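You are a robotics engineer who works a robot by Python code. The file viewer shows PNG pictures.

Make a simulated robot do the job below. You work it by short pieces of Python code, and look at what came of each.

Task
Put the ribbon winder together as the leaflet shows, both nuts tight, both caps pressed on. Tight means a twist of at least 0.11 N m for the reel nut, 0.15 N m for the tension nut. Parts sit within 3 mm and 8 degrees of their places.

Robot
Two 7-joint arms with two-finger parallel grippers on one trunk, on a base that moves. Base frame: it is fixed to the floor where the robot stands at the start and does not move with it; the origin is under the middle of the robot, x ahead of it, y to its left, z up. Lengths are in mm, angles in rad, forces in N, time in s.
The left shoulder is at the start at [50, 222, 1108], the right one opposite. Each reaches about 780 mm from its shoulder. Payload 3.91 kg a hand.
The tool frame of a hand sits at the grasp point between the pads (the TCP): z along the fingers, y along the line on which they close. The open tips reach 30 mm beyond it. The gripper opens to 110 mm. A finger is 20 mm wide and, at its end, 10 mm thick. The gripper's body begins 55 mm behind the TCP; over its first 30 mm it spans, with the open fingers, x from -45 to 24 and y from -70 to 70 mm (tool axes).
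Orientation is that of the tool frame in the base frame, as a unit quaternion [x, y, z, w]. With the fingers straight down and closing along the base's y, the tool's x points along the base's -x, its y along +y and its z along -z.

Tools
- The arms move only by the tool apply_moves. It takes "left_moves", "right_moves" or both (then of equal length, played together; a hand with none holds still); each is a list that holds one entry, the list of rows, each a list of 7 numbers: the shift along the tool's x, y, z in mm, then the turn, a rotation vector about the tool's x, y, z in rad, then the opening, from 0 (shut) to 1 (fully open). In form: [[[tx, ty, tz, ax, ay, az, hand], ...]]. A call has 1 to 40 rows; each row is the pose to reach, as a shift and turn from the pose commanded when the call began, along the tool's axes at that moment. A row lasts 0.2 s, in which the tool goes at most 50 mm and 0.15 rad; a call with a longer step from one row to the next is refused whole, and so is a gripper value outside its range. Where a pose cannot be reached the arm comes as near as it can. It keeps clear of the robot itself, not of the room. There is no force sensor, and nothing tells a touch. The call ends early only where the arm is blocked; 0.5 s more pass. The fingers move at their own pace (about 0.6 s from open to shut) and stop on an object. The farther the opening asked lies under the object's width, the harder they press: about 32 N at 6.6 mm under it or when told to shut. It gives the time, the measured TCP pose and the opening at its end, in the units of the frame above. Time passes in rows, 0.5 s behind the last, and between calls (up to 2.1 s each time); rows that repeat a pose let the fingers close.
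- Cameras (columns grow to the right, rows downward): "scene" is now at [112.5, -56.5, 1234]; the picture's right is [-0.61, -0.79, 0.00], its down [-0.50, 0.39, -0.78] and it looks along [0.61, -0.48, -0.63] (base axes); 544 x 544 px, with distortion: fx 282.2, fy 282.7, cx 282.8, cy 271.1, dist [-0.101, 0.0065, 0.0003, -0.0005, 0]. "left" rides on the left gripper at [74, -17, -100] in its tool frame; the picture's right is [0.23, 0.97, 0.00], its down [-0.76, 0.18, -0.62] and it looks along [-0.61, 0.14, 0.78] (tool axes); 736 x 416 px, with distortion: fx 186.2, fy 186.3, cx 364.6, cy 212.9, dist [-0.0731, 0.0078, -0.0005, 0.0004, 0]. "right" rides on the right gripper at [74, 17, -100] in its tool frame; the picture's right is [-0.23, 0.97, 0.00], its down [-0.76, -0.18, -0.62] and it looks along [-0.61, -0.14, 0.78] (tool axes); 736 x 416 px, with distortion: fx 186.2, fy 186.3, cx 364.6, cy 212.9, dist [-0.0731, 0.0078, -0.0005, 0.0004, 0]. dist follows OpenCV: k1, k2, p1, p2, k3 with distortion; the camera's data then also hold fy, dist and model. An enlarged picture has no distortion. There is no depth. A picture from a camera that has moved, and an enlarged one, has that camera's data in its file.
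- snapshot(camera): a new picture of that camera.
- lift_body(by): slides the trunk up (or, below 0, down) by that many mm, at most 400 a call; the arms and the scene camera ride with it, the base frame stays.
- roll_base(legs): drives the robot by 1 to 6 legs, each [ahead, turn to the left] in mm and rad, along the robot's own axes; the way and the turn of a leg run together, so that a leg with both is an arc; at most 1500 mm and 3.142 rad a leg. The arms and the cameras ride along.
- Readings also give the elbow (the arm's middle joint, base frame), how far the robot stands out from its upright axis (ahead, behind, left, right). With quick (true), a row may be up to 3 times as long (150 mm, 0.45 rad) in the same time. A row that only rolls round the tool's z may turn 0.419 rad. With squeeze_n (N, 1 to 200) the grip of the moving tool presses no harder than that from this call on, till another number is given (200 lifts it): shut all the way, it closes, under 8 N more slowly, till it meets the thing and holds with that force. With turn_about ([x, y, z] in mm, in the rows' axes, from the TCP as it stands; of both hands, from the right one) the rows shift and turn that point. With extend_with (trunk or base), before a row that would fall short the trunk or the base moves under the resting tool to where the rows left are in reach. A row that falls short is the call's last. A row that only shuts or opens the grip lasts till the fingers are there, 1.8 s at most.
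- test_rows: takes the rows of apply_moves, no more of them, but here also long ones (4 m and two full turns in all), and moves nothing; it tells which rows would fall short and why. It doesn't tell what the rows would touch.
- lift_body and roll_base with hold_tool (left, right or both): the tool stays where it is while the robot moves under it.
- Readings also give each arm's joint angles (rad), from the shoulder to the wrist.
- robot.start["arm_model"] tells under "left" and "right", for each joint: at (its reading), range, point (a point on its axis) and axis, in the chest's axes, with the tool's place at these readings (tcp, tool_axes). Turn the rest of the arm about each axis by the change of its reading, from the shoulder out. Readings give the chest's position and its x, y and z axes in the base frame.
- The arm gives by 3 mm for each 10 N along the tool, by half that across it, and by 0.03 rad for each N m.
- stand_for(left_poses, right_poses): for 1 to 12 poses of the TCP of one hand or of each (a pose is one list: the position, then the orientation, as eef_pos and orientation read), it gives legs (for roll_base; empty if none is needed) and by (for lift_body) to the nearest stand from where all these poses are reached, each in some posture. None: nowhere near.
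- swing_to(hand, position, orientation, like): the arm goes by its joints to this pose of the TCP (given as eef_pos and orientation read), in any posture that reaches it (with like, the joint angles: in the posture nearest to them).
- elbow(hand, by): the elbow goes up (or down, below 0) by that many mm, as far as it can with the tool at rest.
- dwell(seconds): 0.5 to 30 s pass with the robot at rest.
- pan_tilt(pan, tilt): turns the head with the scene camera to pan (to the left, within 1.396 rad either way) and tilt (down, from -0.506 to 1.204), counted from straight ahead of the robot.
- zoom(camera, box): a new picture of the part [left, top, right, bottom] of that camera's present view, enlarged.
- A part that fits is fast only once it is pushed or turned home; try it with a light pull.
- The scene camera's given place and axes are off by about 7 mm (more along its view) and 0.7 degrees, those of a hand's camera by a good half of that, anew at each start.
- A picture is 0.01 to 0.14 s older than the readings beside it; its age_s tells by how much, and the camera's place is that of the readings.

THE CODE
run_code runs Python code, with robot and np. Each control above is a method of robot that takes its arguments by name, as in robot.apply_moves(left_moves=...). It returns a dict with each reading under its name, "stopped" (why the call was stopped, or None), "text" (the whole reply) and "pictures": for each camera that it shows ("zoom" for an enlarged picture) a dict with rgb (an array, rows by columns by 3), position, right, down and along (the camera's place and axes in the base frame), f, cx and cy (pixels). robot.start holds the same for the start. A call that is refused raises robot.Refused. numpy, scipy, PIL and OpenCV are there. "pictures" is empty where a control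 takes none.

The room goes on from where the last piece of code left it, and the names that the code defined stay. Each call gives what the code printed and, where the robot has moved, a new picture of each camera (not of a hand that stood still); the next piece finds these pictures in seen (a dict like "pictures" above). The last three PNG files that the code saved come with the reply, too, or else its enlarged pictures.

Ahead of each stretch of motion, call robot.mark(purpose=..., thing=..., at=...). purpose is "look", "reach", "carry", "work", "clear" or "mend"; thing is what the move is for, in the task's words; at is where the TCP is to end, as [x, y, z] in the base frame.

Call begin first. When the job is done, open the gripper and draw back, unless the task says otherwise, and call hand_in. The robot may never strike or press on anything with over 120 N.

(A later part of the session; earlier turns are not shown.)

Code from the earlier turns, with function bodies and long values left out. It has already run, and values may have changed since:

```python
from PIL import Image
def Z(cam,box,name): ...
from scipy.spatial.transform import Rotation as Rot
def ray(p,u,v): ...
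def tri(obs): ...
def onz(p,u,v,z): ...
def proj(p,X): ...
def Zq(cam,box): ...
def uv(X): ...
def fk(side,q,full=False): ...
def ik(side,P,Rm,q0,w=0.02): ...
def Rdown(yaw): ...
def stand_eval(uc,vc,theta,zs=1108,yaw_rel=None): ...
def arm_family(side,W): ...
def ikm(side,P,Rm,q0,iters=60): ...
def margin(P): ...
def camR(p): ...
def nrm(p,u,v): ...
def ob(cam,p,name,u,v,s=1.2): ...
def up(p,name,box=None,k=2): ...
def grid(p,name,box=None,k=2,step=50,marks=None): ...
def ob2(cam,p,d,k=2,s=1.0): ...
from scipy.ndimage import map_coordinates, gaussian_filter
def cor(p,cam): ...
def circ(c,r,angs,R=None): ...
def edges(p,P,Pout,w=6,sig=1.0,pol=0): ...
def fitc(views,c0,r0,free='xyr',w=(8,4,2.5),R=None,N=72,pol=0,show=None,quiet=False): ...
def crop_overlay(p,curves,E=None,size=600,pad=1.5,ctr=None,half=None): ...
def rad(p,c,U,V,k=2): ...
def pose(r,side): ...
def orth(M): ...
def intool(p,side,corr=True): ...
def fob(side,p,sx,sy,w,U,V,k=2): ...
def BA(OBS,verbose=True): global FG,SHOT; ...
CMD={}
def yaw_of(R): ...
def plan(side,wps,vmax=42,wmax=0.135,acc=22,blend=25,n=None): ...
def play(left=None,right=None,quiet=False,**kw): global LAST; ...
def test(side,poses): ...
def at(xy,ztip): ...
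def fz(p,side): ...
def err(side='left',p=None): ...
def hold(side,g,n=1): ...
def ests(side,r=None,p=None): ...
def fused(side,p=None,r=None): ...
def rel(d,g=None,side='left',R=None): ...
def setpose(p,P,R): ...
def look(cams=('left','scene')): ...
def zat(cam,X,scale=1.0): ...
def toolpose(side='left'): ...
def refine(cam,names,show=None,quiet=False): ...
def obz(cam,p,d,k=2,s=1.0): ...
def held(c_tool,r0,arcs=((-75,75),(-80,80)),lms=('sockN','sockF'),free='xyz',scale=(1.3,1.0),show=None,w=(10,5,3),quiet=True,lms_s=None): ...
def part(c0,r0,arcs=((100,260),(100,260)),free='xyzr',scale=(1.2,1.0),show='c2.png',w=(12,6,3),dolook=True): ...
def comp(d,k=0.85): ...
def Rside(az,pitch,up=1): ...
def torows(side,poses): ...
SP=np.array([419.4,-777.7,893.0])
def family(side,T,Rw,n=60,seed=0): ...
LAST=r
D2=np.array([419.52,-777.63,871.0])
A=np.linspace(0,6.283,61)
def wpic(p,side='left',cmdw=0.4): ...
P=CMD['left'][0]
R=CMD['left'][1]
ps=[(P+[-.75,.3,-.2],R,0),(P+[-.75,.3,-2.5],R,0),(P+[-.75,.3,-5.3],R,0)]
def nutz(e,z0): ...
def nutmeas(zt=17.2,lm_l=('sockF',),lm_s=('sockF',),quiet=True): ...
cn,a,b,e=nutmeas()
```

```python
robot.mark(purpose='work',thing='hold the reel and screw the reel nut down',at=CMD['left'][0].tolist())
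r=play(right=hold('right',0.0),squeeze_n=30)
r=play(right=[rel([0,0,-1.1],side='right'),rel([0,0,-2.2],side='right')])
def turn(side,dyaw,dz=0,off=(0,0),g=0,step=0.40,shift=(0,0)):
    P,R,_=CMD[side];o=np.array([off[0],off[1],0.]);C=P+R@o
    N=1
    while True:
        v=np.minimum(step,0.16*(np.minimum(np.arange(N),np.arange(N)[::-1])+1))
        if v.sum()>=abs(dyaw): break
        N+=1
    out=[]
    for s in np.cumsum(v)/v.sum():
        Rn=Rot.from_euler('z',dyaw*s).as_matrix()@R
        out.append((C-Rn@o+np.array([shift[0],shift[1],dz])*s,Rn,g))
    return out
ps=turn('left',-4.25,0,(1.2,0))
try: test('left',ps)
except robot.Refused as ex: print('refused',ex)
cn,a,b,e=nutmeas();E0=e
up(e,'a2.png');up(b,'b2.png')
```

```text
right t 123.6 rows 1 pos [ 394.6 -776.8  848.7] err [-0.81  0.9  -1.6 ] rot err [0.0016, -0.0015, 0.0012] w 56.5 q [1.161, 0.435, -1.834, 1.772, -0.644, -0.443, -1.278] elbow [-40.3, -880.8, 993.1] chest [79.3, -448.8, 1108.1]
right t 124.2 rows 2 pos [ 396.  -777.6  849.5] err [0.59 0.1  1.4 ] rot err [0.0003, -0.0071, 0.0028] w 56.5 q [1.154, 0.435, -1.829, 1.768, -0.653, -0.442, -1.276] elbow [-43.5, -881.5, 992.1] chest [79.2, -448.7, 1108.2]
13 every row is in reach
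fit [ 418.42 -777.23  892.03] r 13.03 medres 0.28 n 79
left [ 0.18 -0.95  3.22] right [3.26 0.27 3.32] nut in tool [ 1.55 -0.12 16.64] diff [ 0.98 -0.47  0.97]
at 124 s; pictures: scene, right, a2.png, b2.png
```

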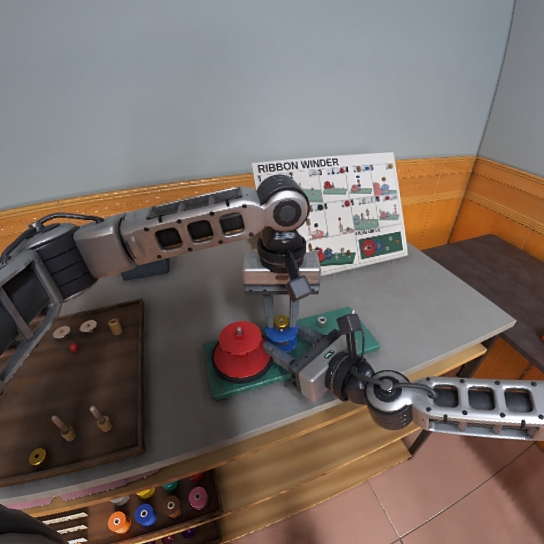

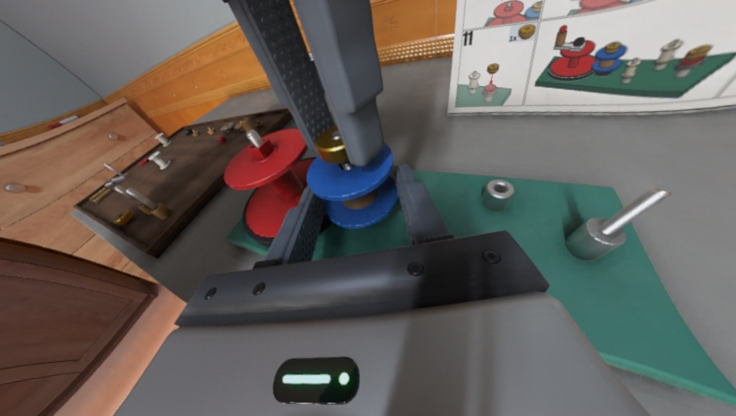

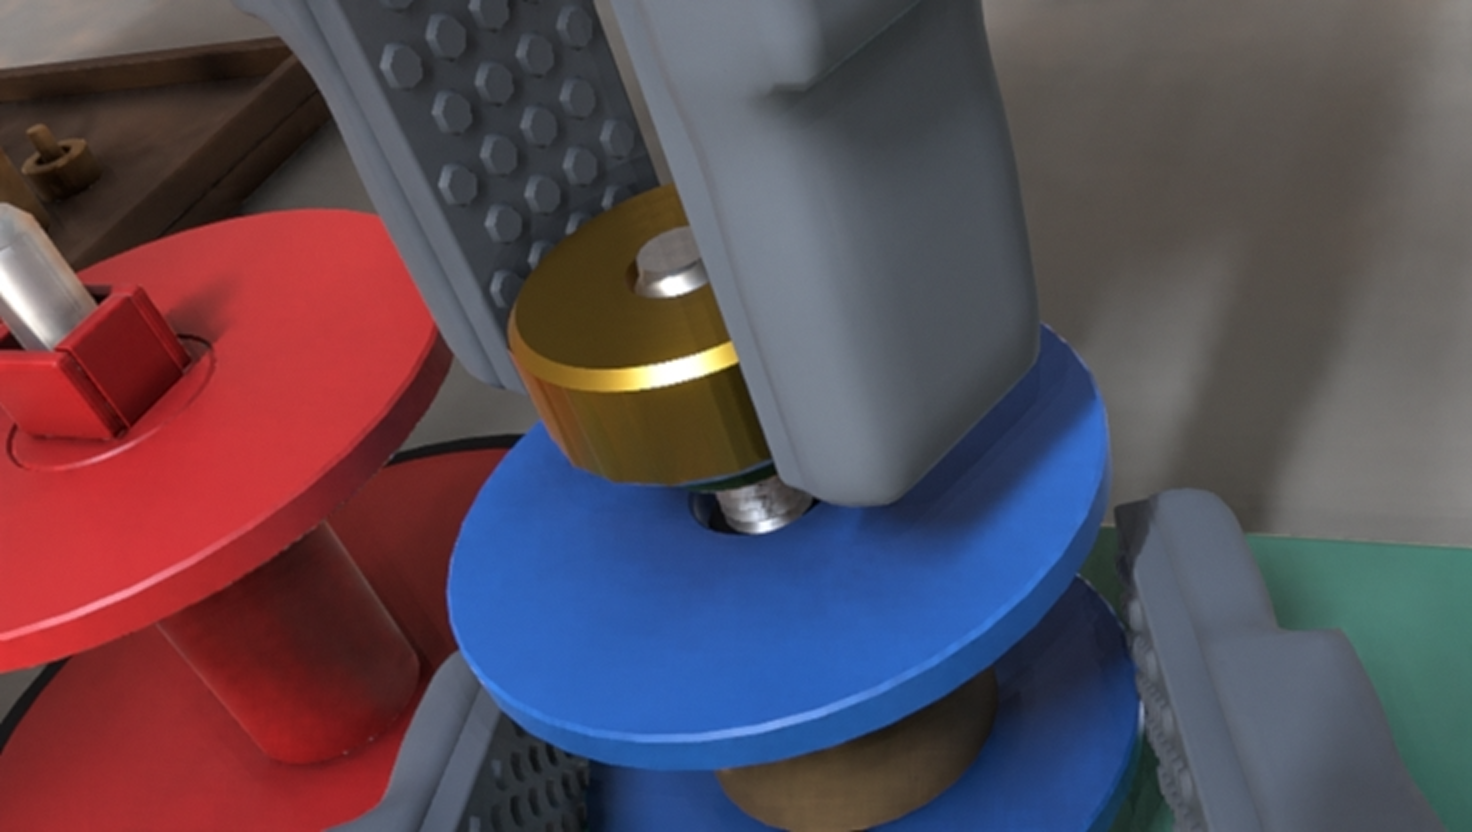

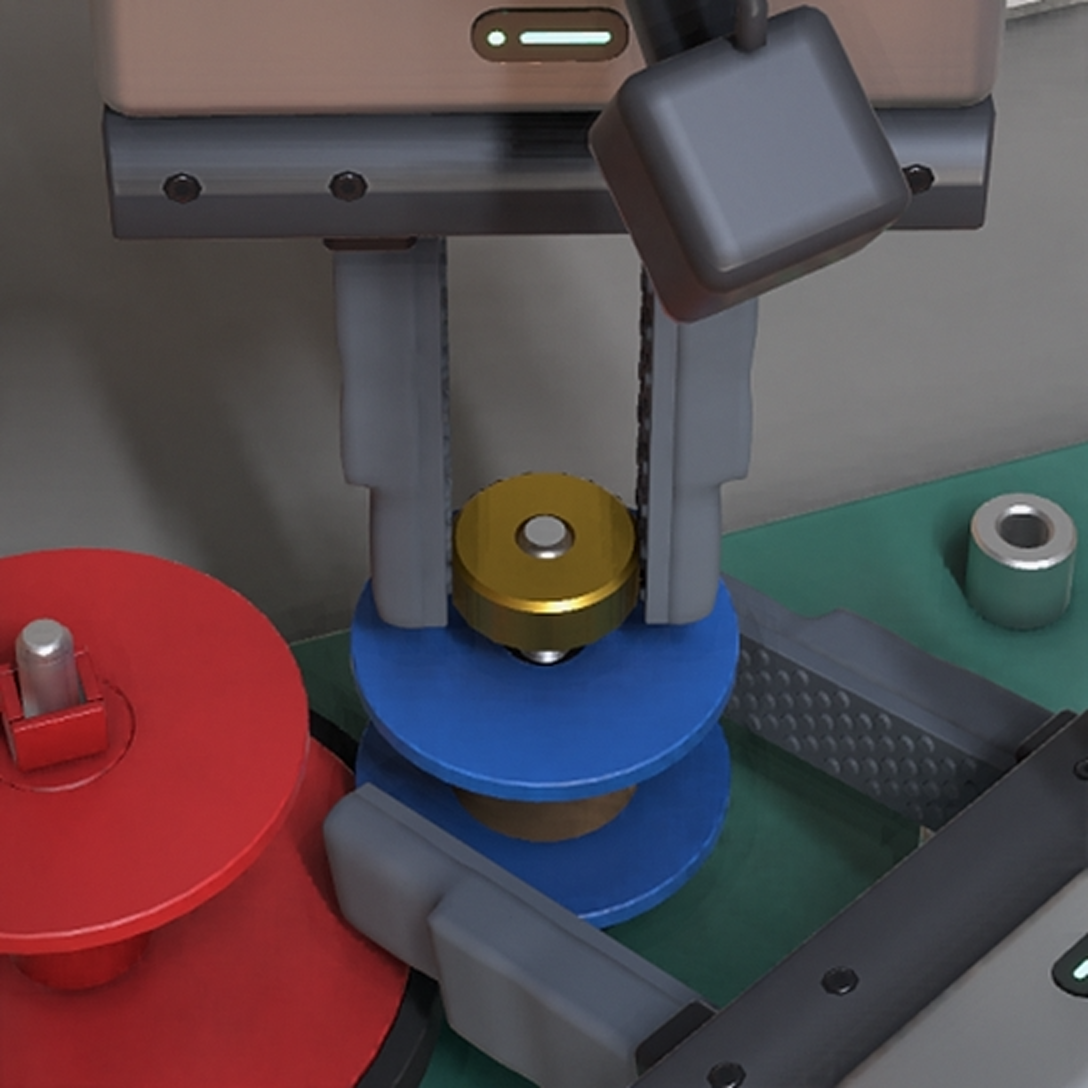

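```python
r=play(ps)
def nutside(name='a2.png',z0=891):
    look(('right','scene'))
    e=zat('right',[SP[0],SP[1],882],1.0);up(e,name);return e
cn,a,b,e=nutmeas();E1=e
up(e,'a2.png');up(a,'b2.png')
```

```text
left t 127.2 rows 13 pos [ 419.5 -776.8  907.4] err [ 0.68 -1.58  1.95] rot err [-0.0056, 0.0008, 0.0025] w 27.2 q [1.489, 0.567, -1.473, 1.682, 1.508, -1.627, -2.855] elbow [554.0, -518.1, 1079.7] chest [78.9, -449.0, 1102.0]
fit [ 418.95 -777.45  891.12] r 13.03 medres 0.56 n 70
left [ 0.38 -0.72  2.17] right [3.18 0.4  3.52] nut in tool [ 1.44 -0.17 16.51] diff [ 0.45 -0.25  1.88]
at 127 s; pictures: scene, left, a2.png, b2.png
```

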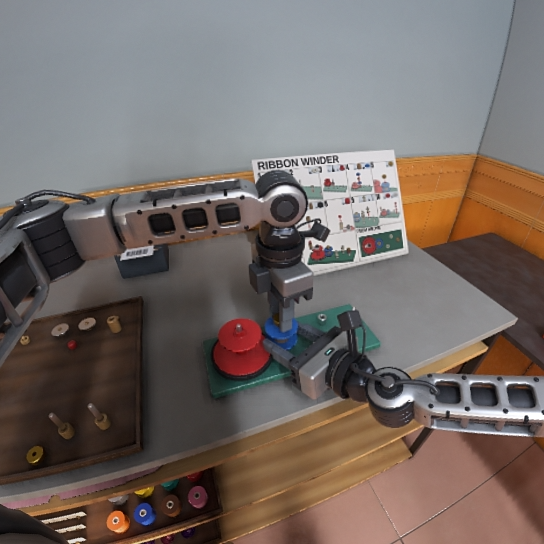

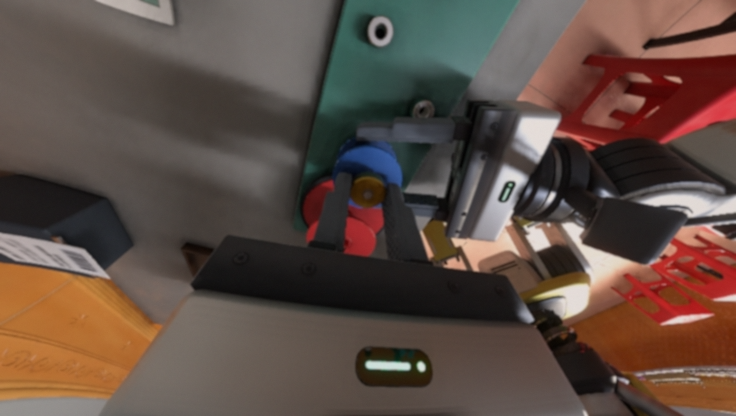

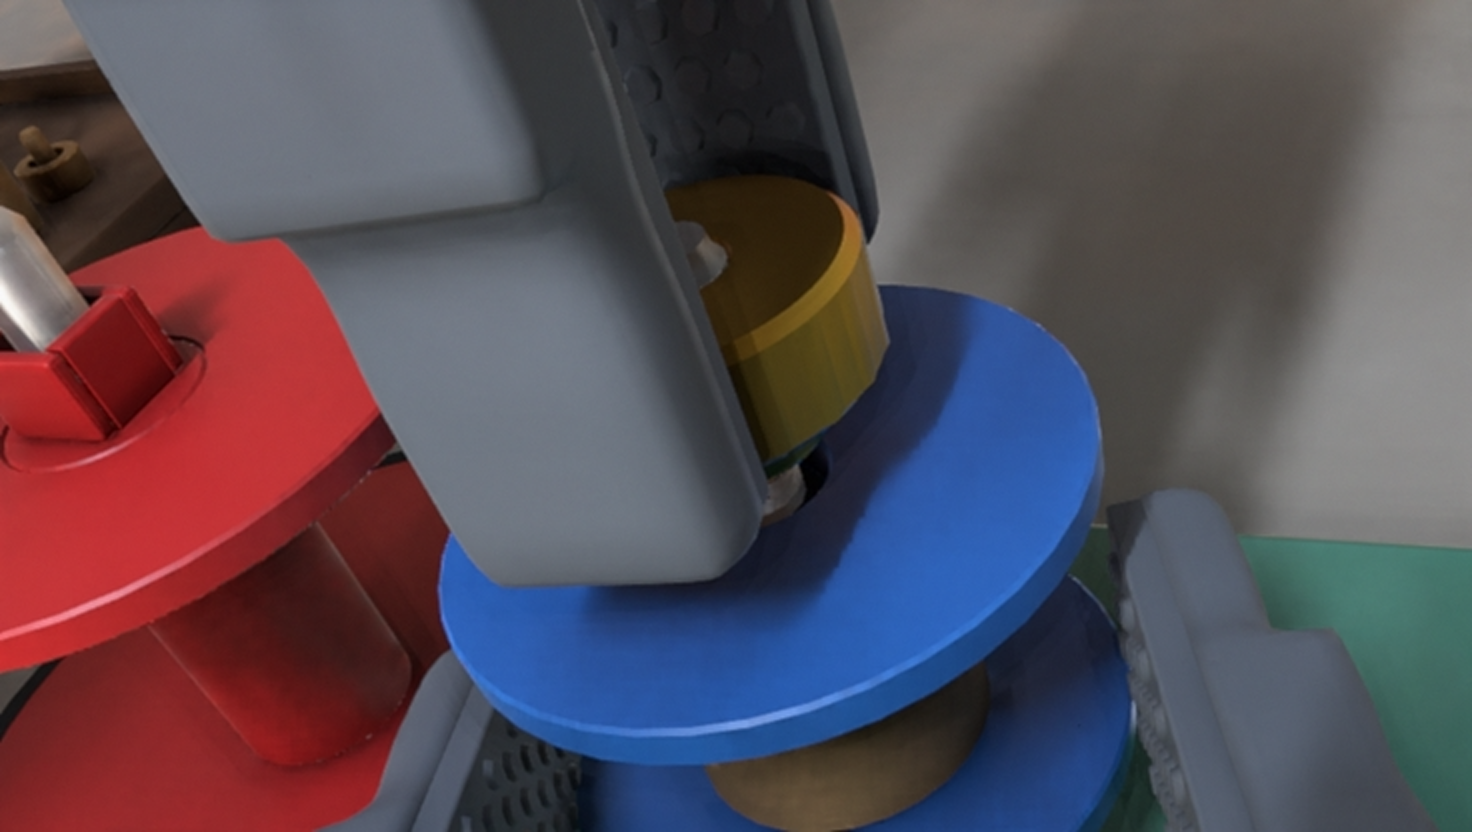

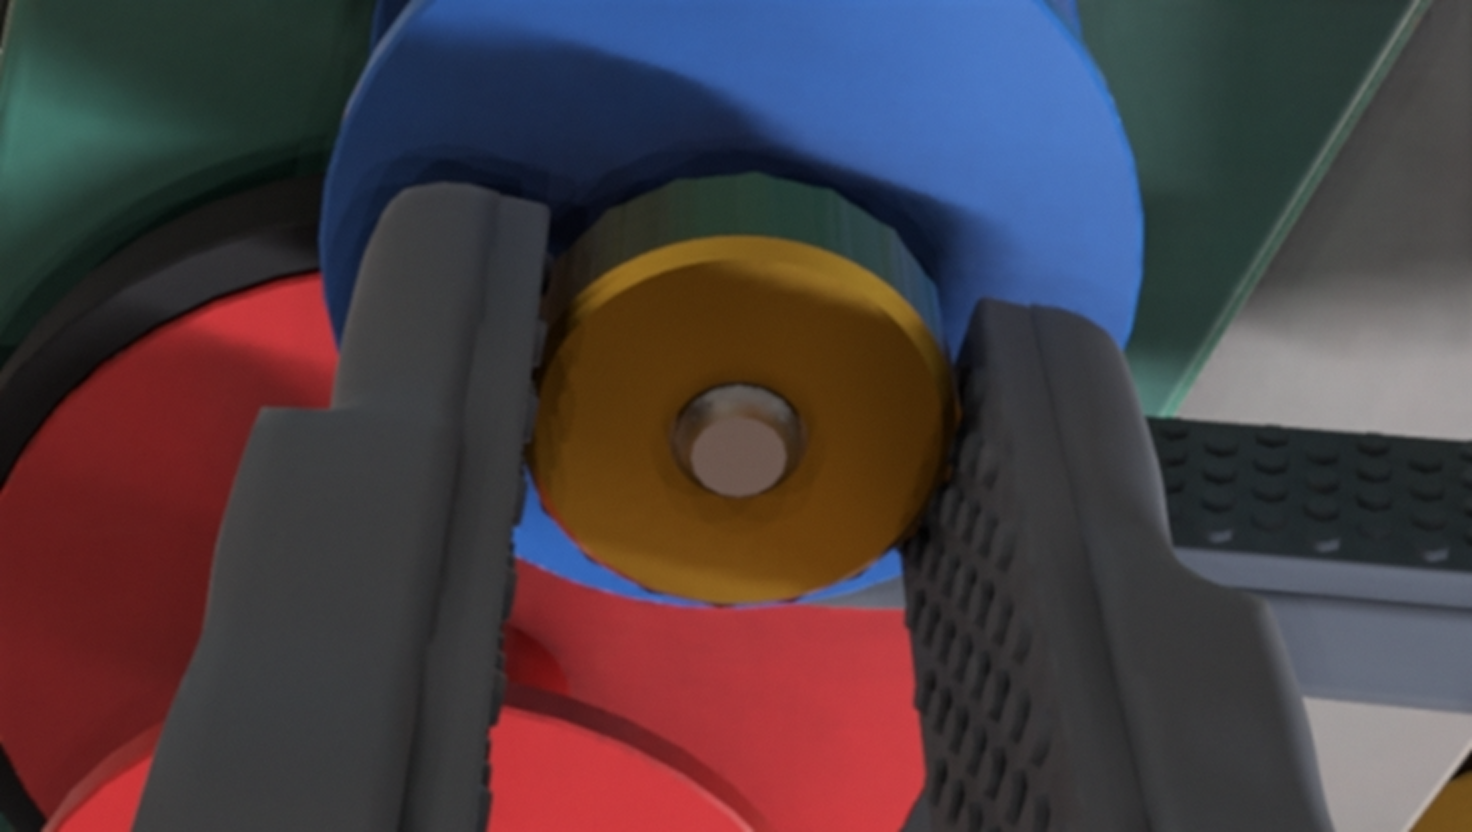

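```python
CX=np.array([418.95,-776.9])
sh=CX-CMD['left'][0][:2];print(sh,LAST['text'].split('\n')[11])
ps=turn('left',5.75,0,g=0.33,shift=sh)
test('left',ps)
def protr(a=None,zt=16.8):
    "tip's height over the nut's top, from the left camera, in tool axes"
    p=intool(robot.zoom(camera='left',box=[305,156,429,226])['pictures']['zoom'],'left')
    n,_=fitc([(p,[(-50,50),(130,230)])],[0,0,zt],13.03,'xyz',R=np.diag([1,-1,-1.]),w=(16,8,3),quiet=True)
    best=None
    for h in (1.5,3,4.5,6,7.5):
        t,_=fitc([(p,None)],n-[0,0,h],2.98,'xy',R=np.diag([1,-1,-1.]),w=(4,2.5),quiet=True)
        o,d=ray(p,*proj(p,t)[0]);s=((n-o)[:2]@d[:2])/(d[:2]@d[:2]);hh=n[2]-(o+d*s)[2]
        a_=proj(p,circ(t,2.98,A));n_=a_-proj(p,t);n_/=np.linalg.norm(n_,axis=1)[:,None]
        g=lambda q:np.stack([map_coordinates(x,[q[:,1]-.5,q[:,0]-.5],order=1) for x in p['_g']],1)
        sc=np.percentile(np.linalg.norm(g(a_+1.5*n_)-g(a_-1.5*n_),axis=1),35)
        if best is None or sc>best[0]: best=(sc,hh,t)
    print('nut in tool',n,'tip over nut',round(best[1],2),'score',round(best[0],1))
    return p,n,best[2]
p,n,t=protr()
Image.fromarray(crop_overlay(p,[circ(n,13.03,A),circ(t,2.98,A[::3])],size=800)).save('a2.png')
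```

```text
[ 0.13 -1.68] left joints allow a turn about the tool's z of: [0.0, -5.934]
16 every row is in reach
nut in tool [ 2.18 -0.37 15.04] tip over nut 1.44 score 52.5
at 127 s; pictures: scene, a2.png
```

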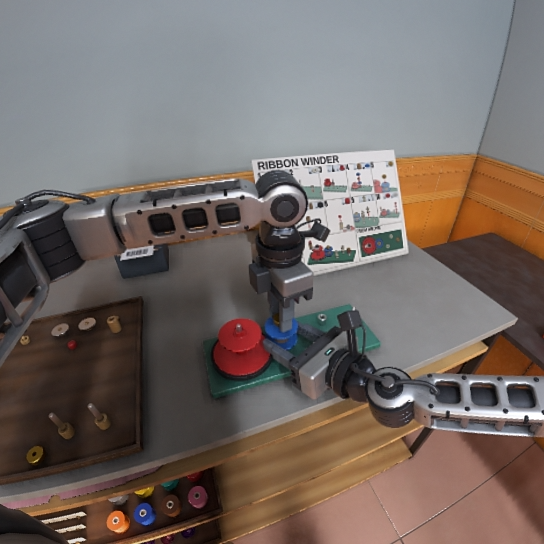

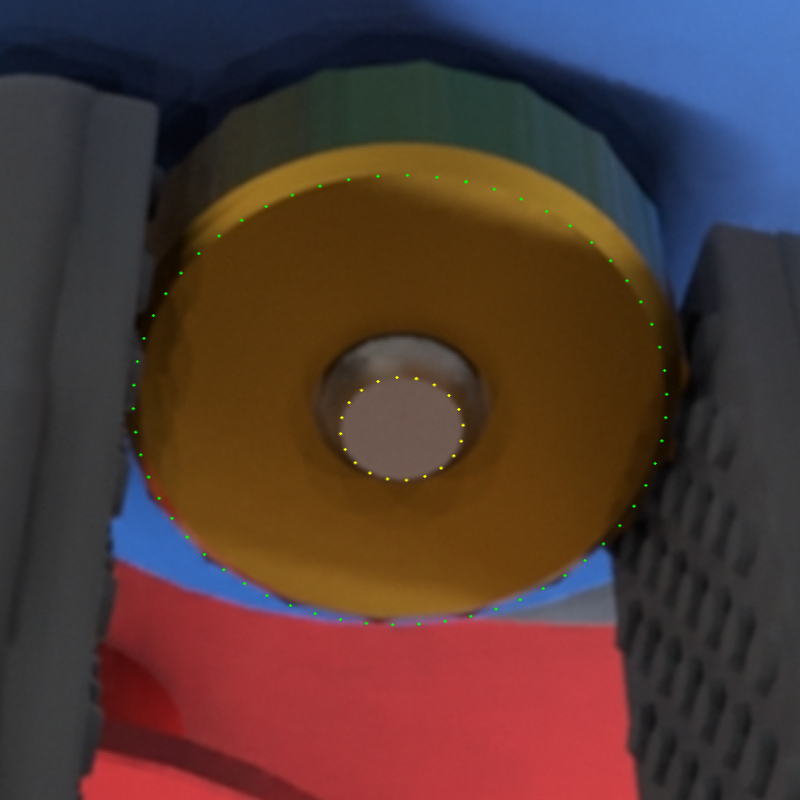

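```python
def back(ang=5.75,shift=(0,0),dz=0):
    ps=hold('left',0.33)+turn('left',ang,dz,g=0.33,shift=shift)
    return play(ps,quiet=True)
def stroke(ang=5.75,dz=-1.1,F=20):
    r=play(hold('left',0.0),quiet=True,squeeze_n=F)
    return play(turn('left',-ang,dz))
def rz(name=None):
    p=robot.zoom(camera='right',box=[283,115,407,185])['pictures']['zoom']
    if name: up(p,name)
    return p
r=back(shift=sh)
Q0=rz('a2.png')
r=stroke()
Q1=rz('b2.png')
p=robot.zoom(camera='left',box=[305,156,429,226])['pictures']['zoom'];up(p,'c2.png')
```

```text
left t 135.6 rows 16 pos [ 419.5 -777.9  904.7] err [ 0.55 -1.    0.35] rot err [0.0, 0.0, 0.0012] w 27.1 q [1.506, 0.56, -1.487, 1.674, 1.52, -1.627, -2.859] elbow [553.1, -523.2, 1081.0] chest [78.9, -448.7, 1094.7]
at 136 s; pictures: scene, left, a2.png, b2.png, c2.png
```

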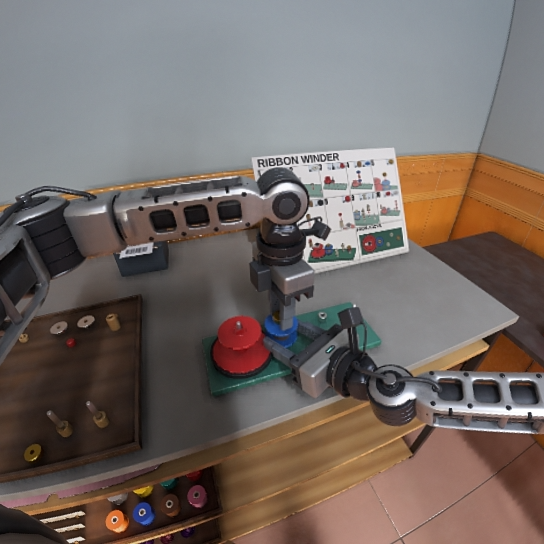

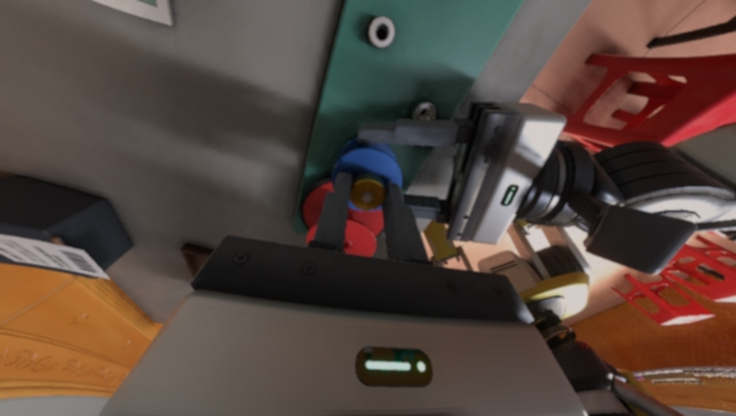

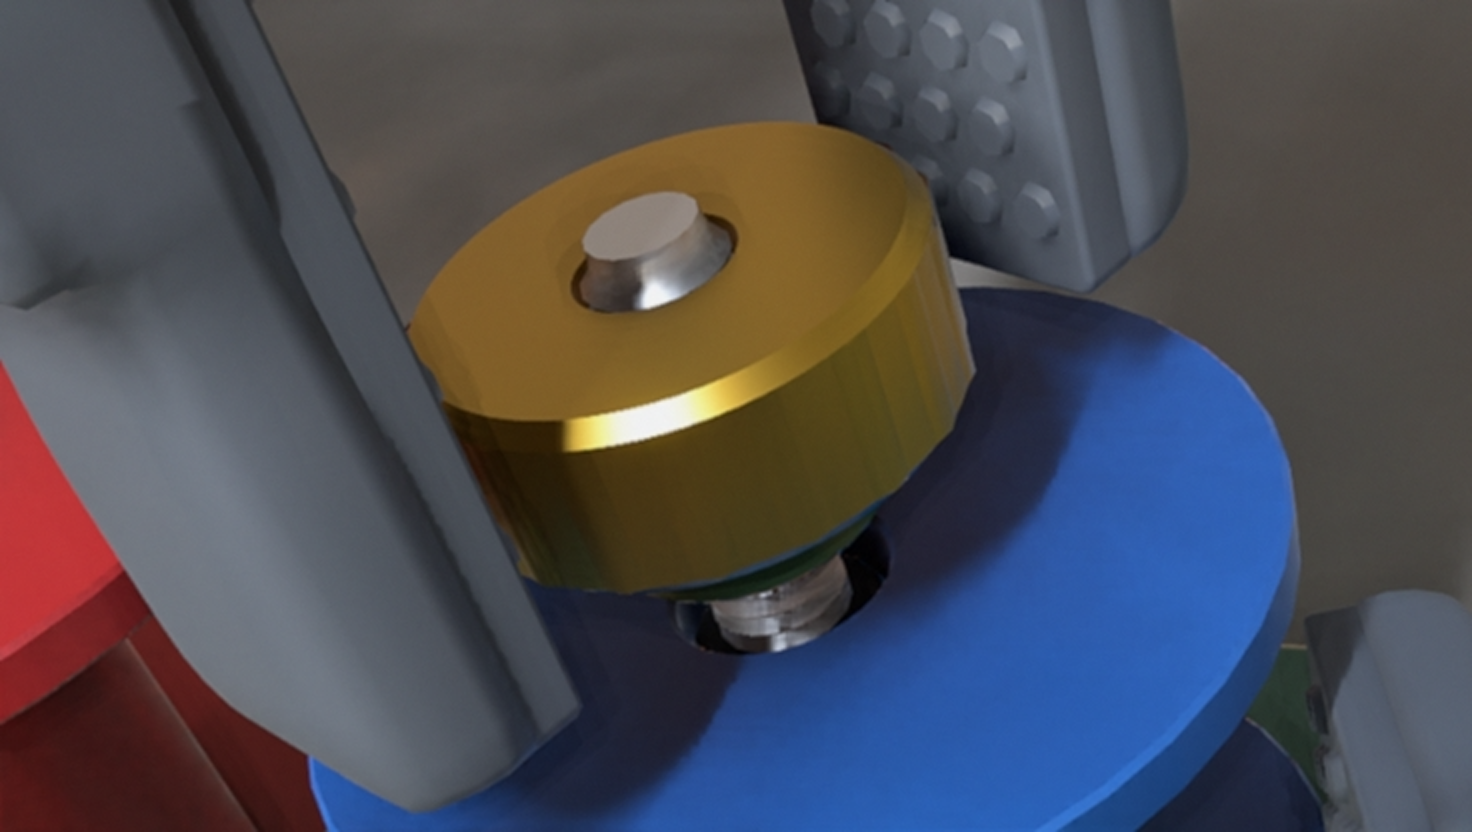

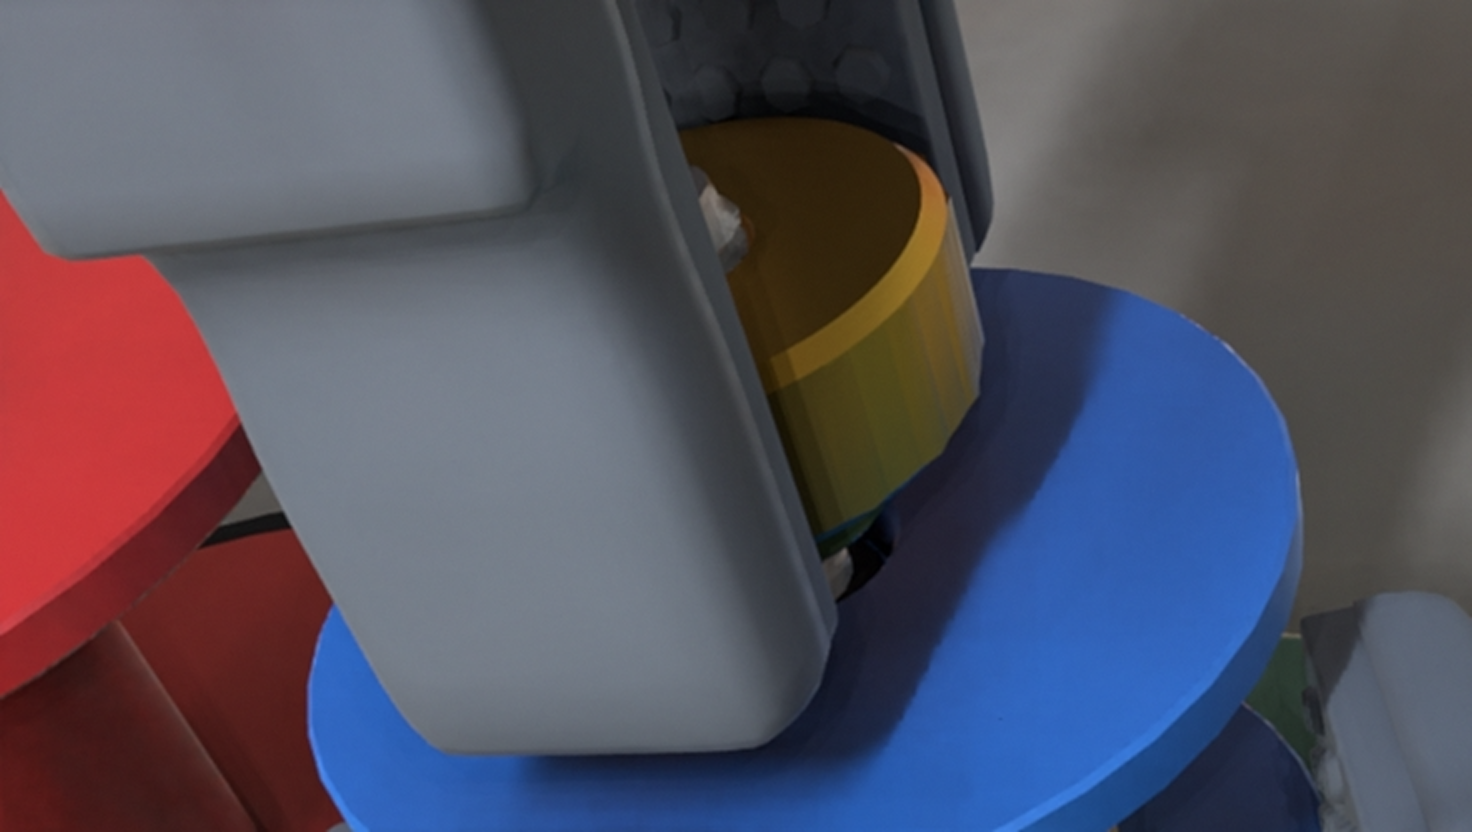

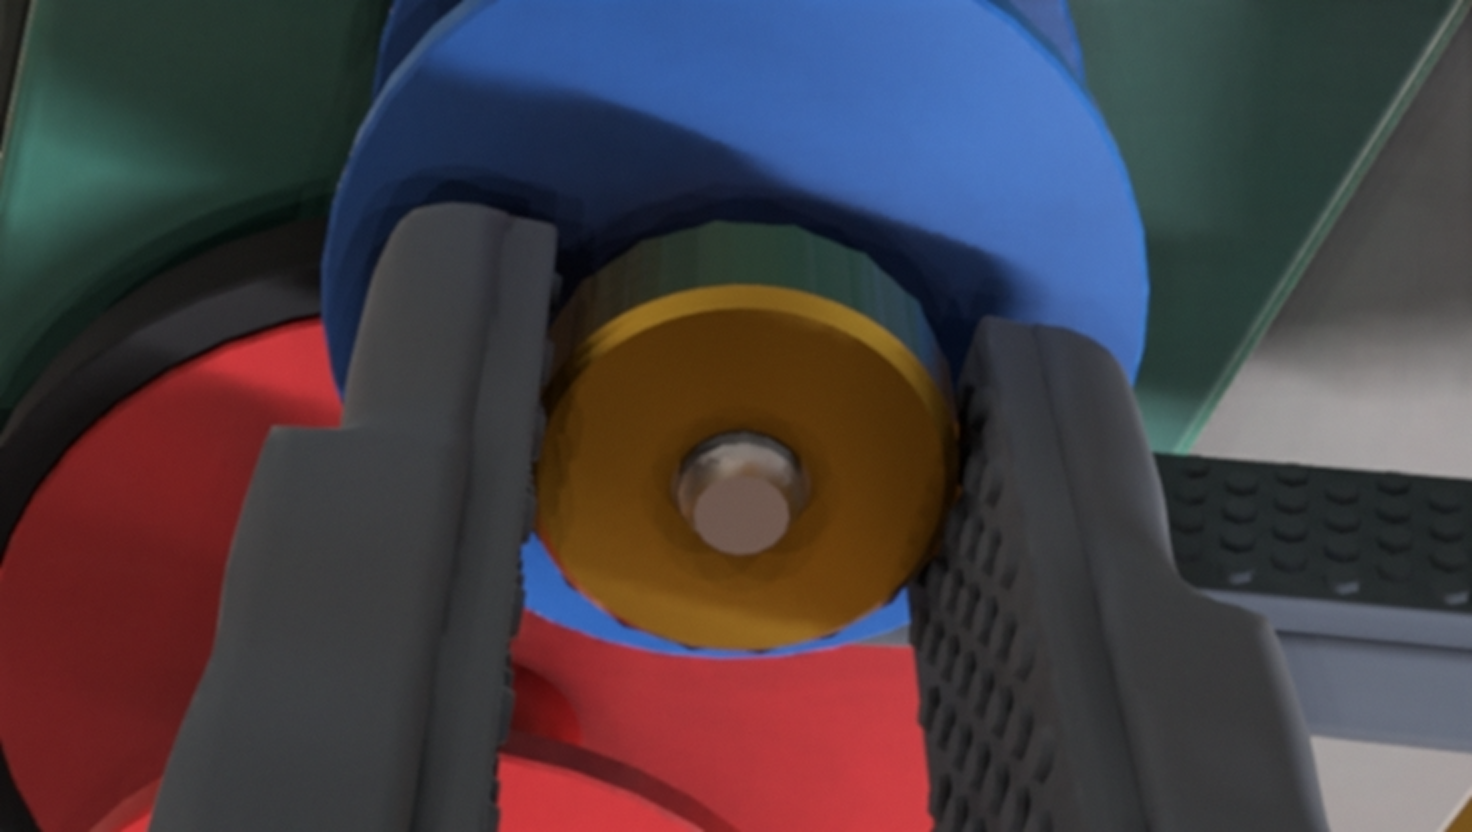

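```python
import inspect
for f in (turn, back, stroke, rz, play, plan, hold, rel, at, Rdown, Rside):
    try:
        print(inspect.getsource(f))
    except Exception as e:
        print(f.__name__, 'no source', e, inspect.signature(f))
print(CMD)
rz('Q2')
```

```text
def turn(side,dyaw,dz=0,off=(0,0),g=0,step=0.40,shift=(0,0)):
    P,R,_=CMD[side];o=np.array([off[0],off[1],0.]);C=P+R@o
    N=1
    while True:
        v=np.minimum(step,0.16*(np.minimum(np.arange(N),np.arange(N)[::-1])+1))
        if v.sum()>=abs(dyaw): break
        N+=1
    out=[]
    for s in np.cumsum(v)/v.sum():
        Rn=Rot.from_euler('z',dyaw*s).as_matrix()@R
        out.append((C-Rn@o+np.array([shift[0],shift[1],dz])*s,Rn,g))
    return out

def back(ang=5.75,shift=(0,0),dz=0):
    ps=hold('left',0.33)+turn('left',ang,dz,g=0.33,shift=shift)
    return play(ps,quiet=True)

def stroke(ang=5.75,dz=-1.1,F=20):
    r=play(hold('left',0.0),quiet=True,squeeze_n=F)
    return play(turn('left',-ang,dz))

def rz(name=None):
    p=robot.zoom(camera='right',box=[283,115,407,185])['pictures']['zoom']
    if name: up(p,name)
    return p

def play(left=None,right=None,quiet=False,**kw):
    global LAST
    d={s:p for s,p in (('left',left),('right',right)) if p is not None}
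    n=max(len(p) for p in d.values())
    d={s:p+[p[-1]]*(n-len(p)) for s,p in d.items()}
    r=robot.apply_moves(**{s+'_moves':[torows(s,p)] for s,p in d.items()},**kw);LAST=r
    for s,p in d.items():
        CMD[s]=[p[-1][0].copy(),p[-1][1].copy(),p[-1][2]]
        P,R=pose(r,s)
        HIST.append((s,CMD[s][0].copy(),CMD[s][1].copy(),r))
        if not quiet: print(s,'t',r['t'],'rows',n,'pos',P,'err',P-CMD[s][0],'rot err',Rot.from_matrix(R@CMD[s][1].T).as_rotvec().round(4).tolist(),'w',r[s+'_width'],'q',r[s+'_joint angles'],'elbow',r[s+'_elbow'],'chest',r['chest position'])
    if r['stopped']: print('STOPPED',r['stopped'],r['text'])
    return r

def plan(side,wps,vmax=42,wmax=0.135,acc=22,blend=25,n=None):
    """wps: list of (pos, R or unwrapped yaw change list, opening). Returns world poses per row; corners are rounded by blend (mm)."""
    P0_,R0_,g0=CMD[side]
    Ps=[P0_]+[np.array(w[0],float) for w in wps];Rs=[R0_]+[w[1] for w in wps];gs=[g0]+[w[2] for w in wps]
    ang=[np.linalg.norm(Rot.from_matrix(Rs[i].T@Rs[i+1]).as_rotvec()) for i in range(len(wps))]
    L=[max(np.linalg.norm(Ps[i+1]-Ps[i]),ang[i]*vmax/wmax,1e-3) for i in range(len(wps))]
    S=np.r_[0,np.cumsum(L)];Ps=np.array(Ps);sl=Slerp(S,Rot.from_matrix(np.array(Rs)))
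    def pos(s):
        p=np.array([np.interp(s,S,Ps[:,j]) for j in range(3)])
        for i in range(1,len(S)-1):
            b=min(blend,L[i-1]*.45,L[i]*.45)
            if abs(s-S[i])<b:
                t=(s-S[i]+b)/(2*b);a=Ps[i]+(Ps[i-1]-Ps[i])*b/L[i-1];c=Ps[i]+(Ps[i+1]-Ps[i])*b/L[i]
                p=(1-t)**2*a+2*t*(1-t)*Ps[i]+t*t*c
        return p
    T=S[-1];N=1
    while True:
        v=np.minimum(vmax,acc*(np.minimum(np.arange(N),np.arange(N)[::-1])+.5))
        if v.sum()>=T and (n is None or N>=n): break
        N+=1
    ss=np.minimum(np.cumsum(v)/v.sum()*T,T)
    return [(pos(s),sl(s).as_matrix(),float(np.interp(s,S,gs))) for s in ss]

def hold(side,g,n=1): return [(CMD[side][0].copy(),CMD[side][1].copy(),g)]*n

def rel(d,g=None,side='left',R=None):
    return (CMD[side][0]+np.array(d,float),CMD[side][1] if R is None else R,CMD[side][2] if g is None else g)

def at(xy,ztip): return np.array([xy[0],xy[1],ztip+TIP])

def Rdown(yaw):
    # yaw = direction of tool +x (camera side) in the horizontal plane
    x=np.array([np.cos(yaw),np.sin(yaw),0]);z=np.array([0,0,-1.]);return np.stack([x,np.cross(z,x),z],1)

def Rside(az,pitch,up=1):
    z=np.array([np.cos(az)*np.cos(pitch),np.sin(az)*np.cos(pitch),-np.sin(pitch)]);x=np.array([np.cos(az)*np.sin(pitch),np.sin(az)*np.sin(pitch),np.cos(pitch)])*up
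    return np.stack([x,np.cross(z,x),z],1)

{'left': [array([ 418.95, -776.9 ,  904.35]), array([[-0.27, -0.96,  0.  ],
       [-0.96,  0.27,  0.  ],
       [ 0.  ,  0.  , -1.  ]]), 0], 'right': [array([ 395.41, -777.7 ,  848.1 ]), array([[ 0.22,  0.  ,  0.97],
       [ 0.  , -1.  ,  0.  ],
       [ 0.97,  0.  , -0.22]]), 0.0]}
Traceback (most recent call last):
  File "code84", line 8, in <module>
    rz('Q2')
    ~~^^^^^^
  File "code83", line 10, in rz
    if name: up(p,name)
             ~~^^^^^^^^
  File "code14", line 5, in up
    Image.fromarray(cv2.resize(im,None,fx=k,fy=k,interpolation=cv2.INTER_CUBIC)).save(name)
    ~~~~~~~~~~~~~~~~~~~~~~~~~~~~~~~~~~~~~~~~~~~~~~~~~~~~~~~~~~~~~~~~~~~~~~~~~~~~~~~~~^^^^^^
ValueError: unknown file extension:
at 136 s; pictures: 498_zoom.png
```

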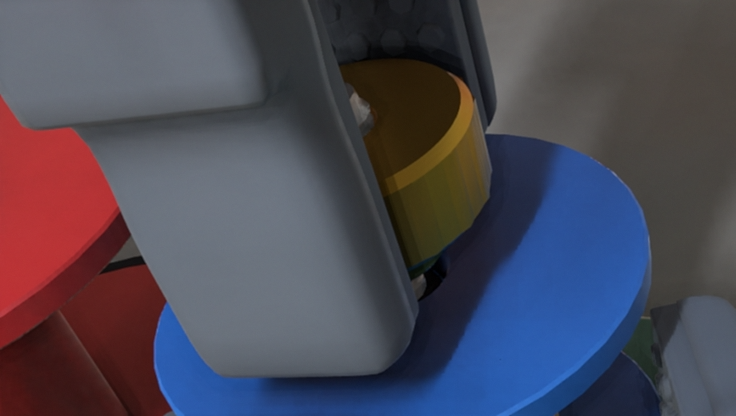

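```python
robot.mark(purpose='work',thing='reel nut',at=[419,-777,904])
back(dz=0.7)
pa=rz('Q2a.png')
r=stroke()
pb=rz('Q2b.png')
print(r['text'][:1500])
```

```text
left t 144.3 rows 16 pos [ 418.4 -779.   905.7] err [-0.55 -2.1   1.75] rot err [0.0024, -0.0032, -0.0003] w 27.5 q [1.471, 0.553, -1.463, 1.669, 1.492, -1.641, -2.864] elbow [551.6, -522.0, 1078.9] chest [79.1, -449.1, 1102.5]
t: 144.3
left_eef_pos: [418.4, -779.0, 905.7]
left_orientation: [-0.605, 0.796, 0.0, 0.002]
left_width: 27.5
left_joint angles: [1.471, 0.553, -1.463, 1.669, 1.492, -1.641, -2.864]
left_elbow: [551.6, -522.0, 1078.9]
right_eef_pos: [394.7, -777.4, 848.7]
right_orientation: [0.781, 0.003, 0.625, -0.001]
right_width: 56.4
right_joint angles: [1.173, 0.438, -1.838, 1.784, -0.632, -0.449, -1.283]
right_elbow: [-39.0, -882.0, 991.0]
left joints allow a turn about the tool's z of: [0.0, -5.76]
trunk travel left (down, up): [-338.0, 145.0]
robot x, y, heading: [83.2, -445.5, -1.01]
stands out: [547.0, 293.0, 424.0, 393.0]
chest position: [79.1, -449.1, 1102.5]
chest axes: [[0.5284, -0.849, 0.0005], [0.849, 0.5284, 0.0001], [-0.0004, 0.0003, 1.0]]
head pan, tilt: [0.248, 0.62]
at 144 s; pictures: scene, Q2a.png, Q2b.png
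```

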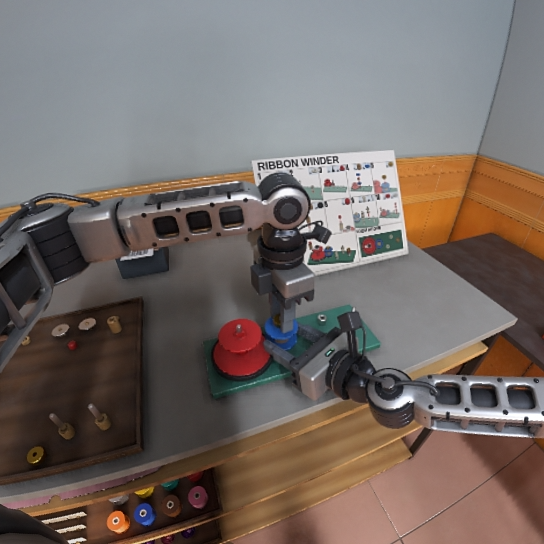

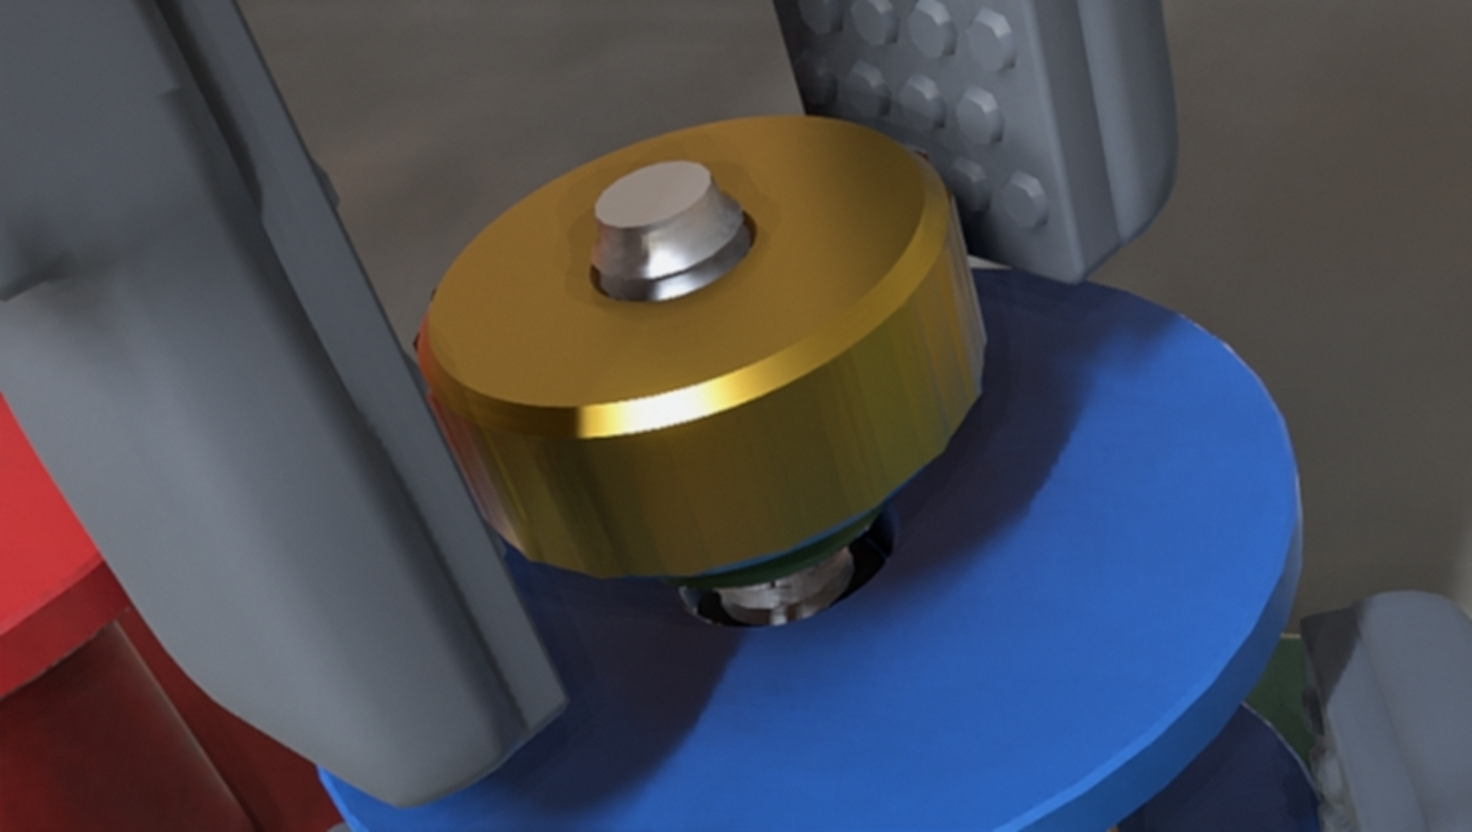

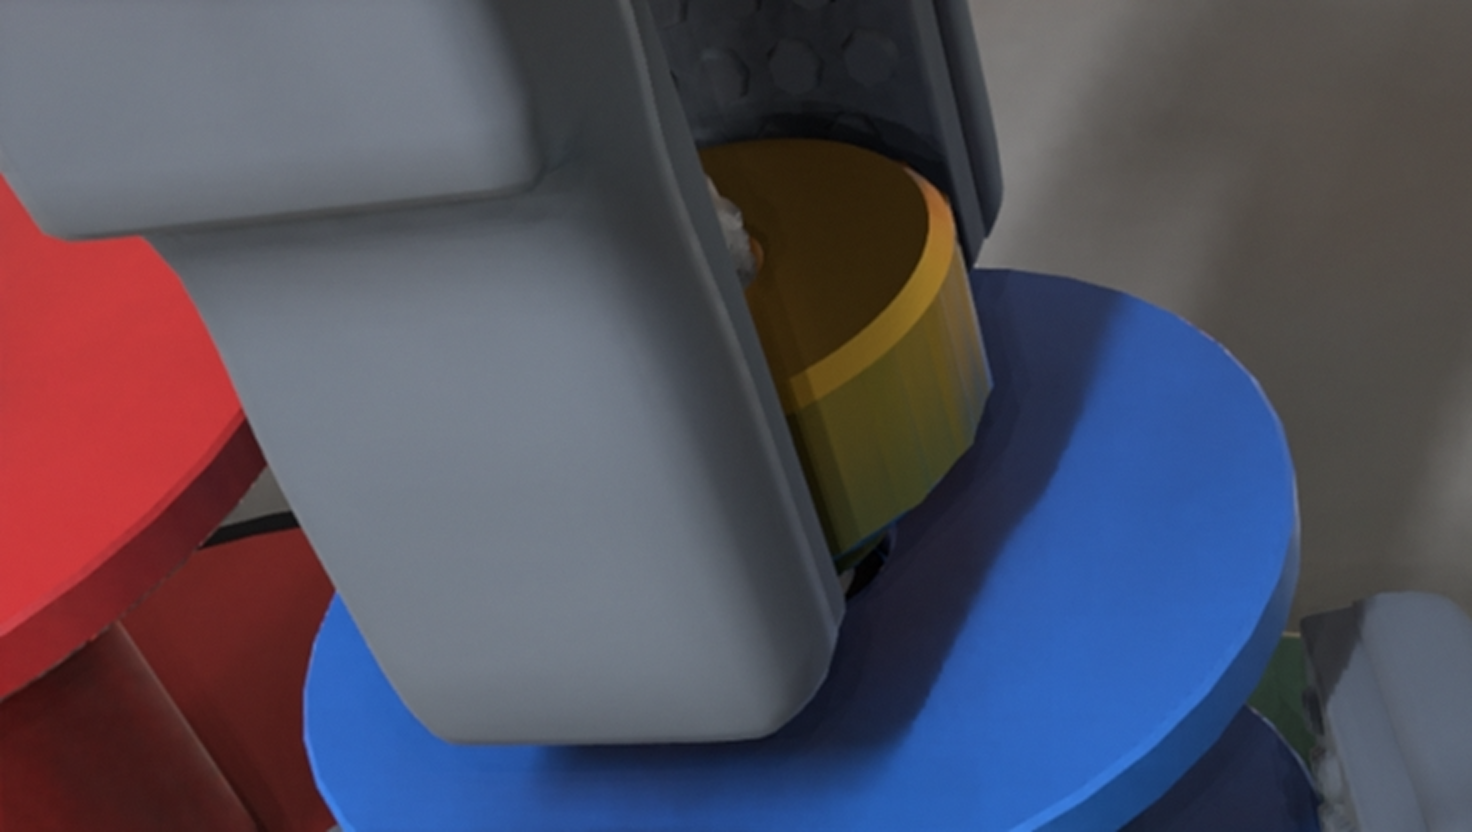

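```python
back(dz=0.6,shift=(0,-0.5))
pa=rz('Q3a.png')
r=stroke()
pb=rz('Q3b.png')
```

```text
left t 152.7 rows 16 pos [ 418.5 -777.5  904.5] err [-0.45 -0.1   1.05] rot err [-0.0052, -0.0064, 0.0025] w 27.2 q [1.468, 0.559, -1.463, 1.679, 1.482, -1.632, -2.854] elbow [553.7, -522.4, 1079.6] chest [79.2, -448.9, 1102.9]
at 153 s; pictures: scene, Q3a.png, Q3b.png
```

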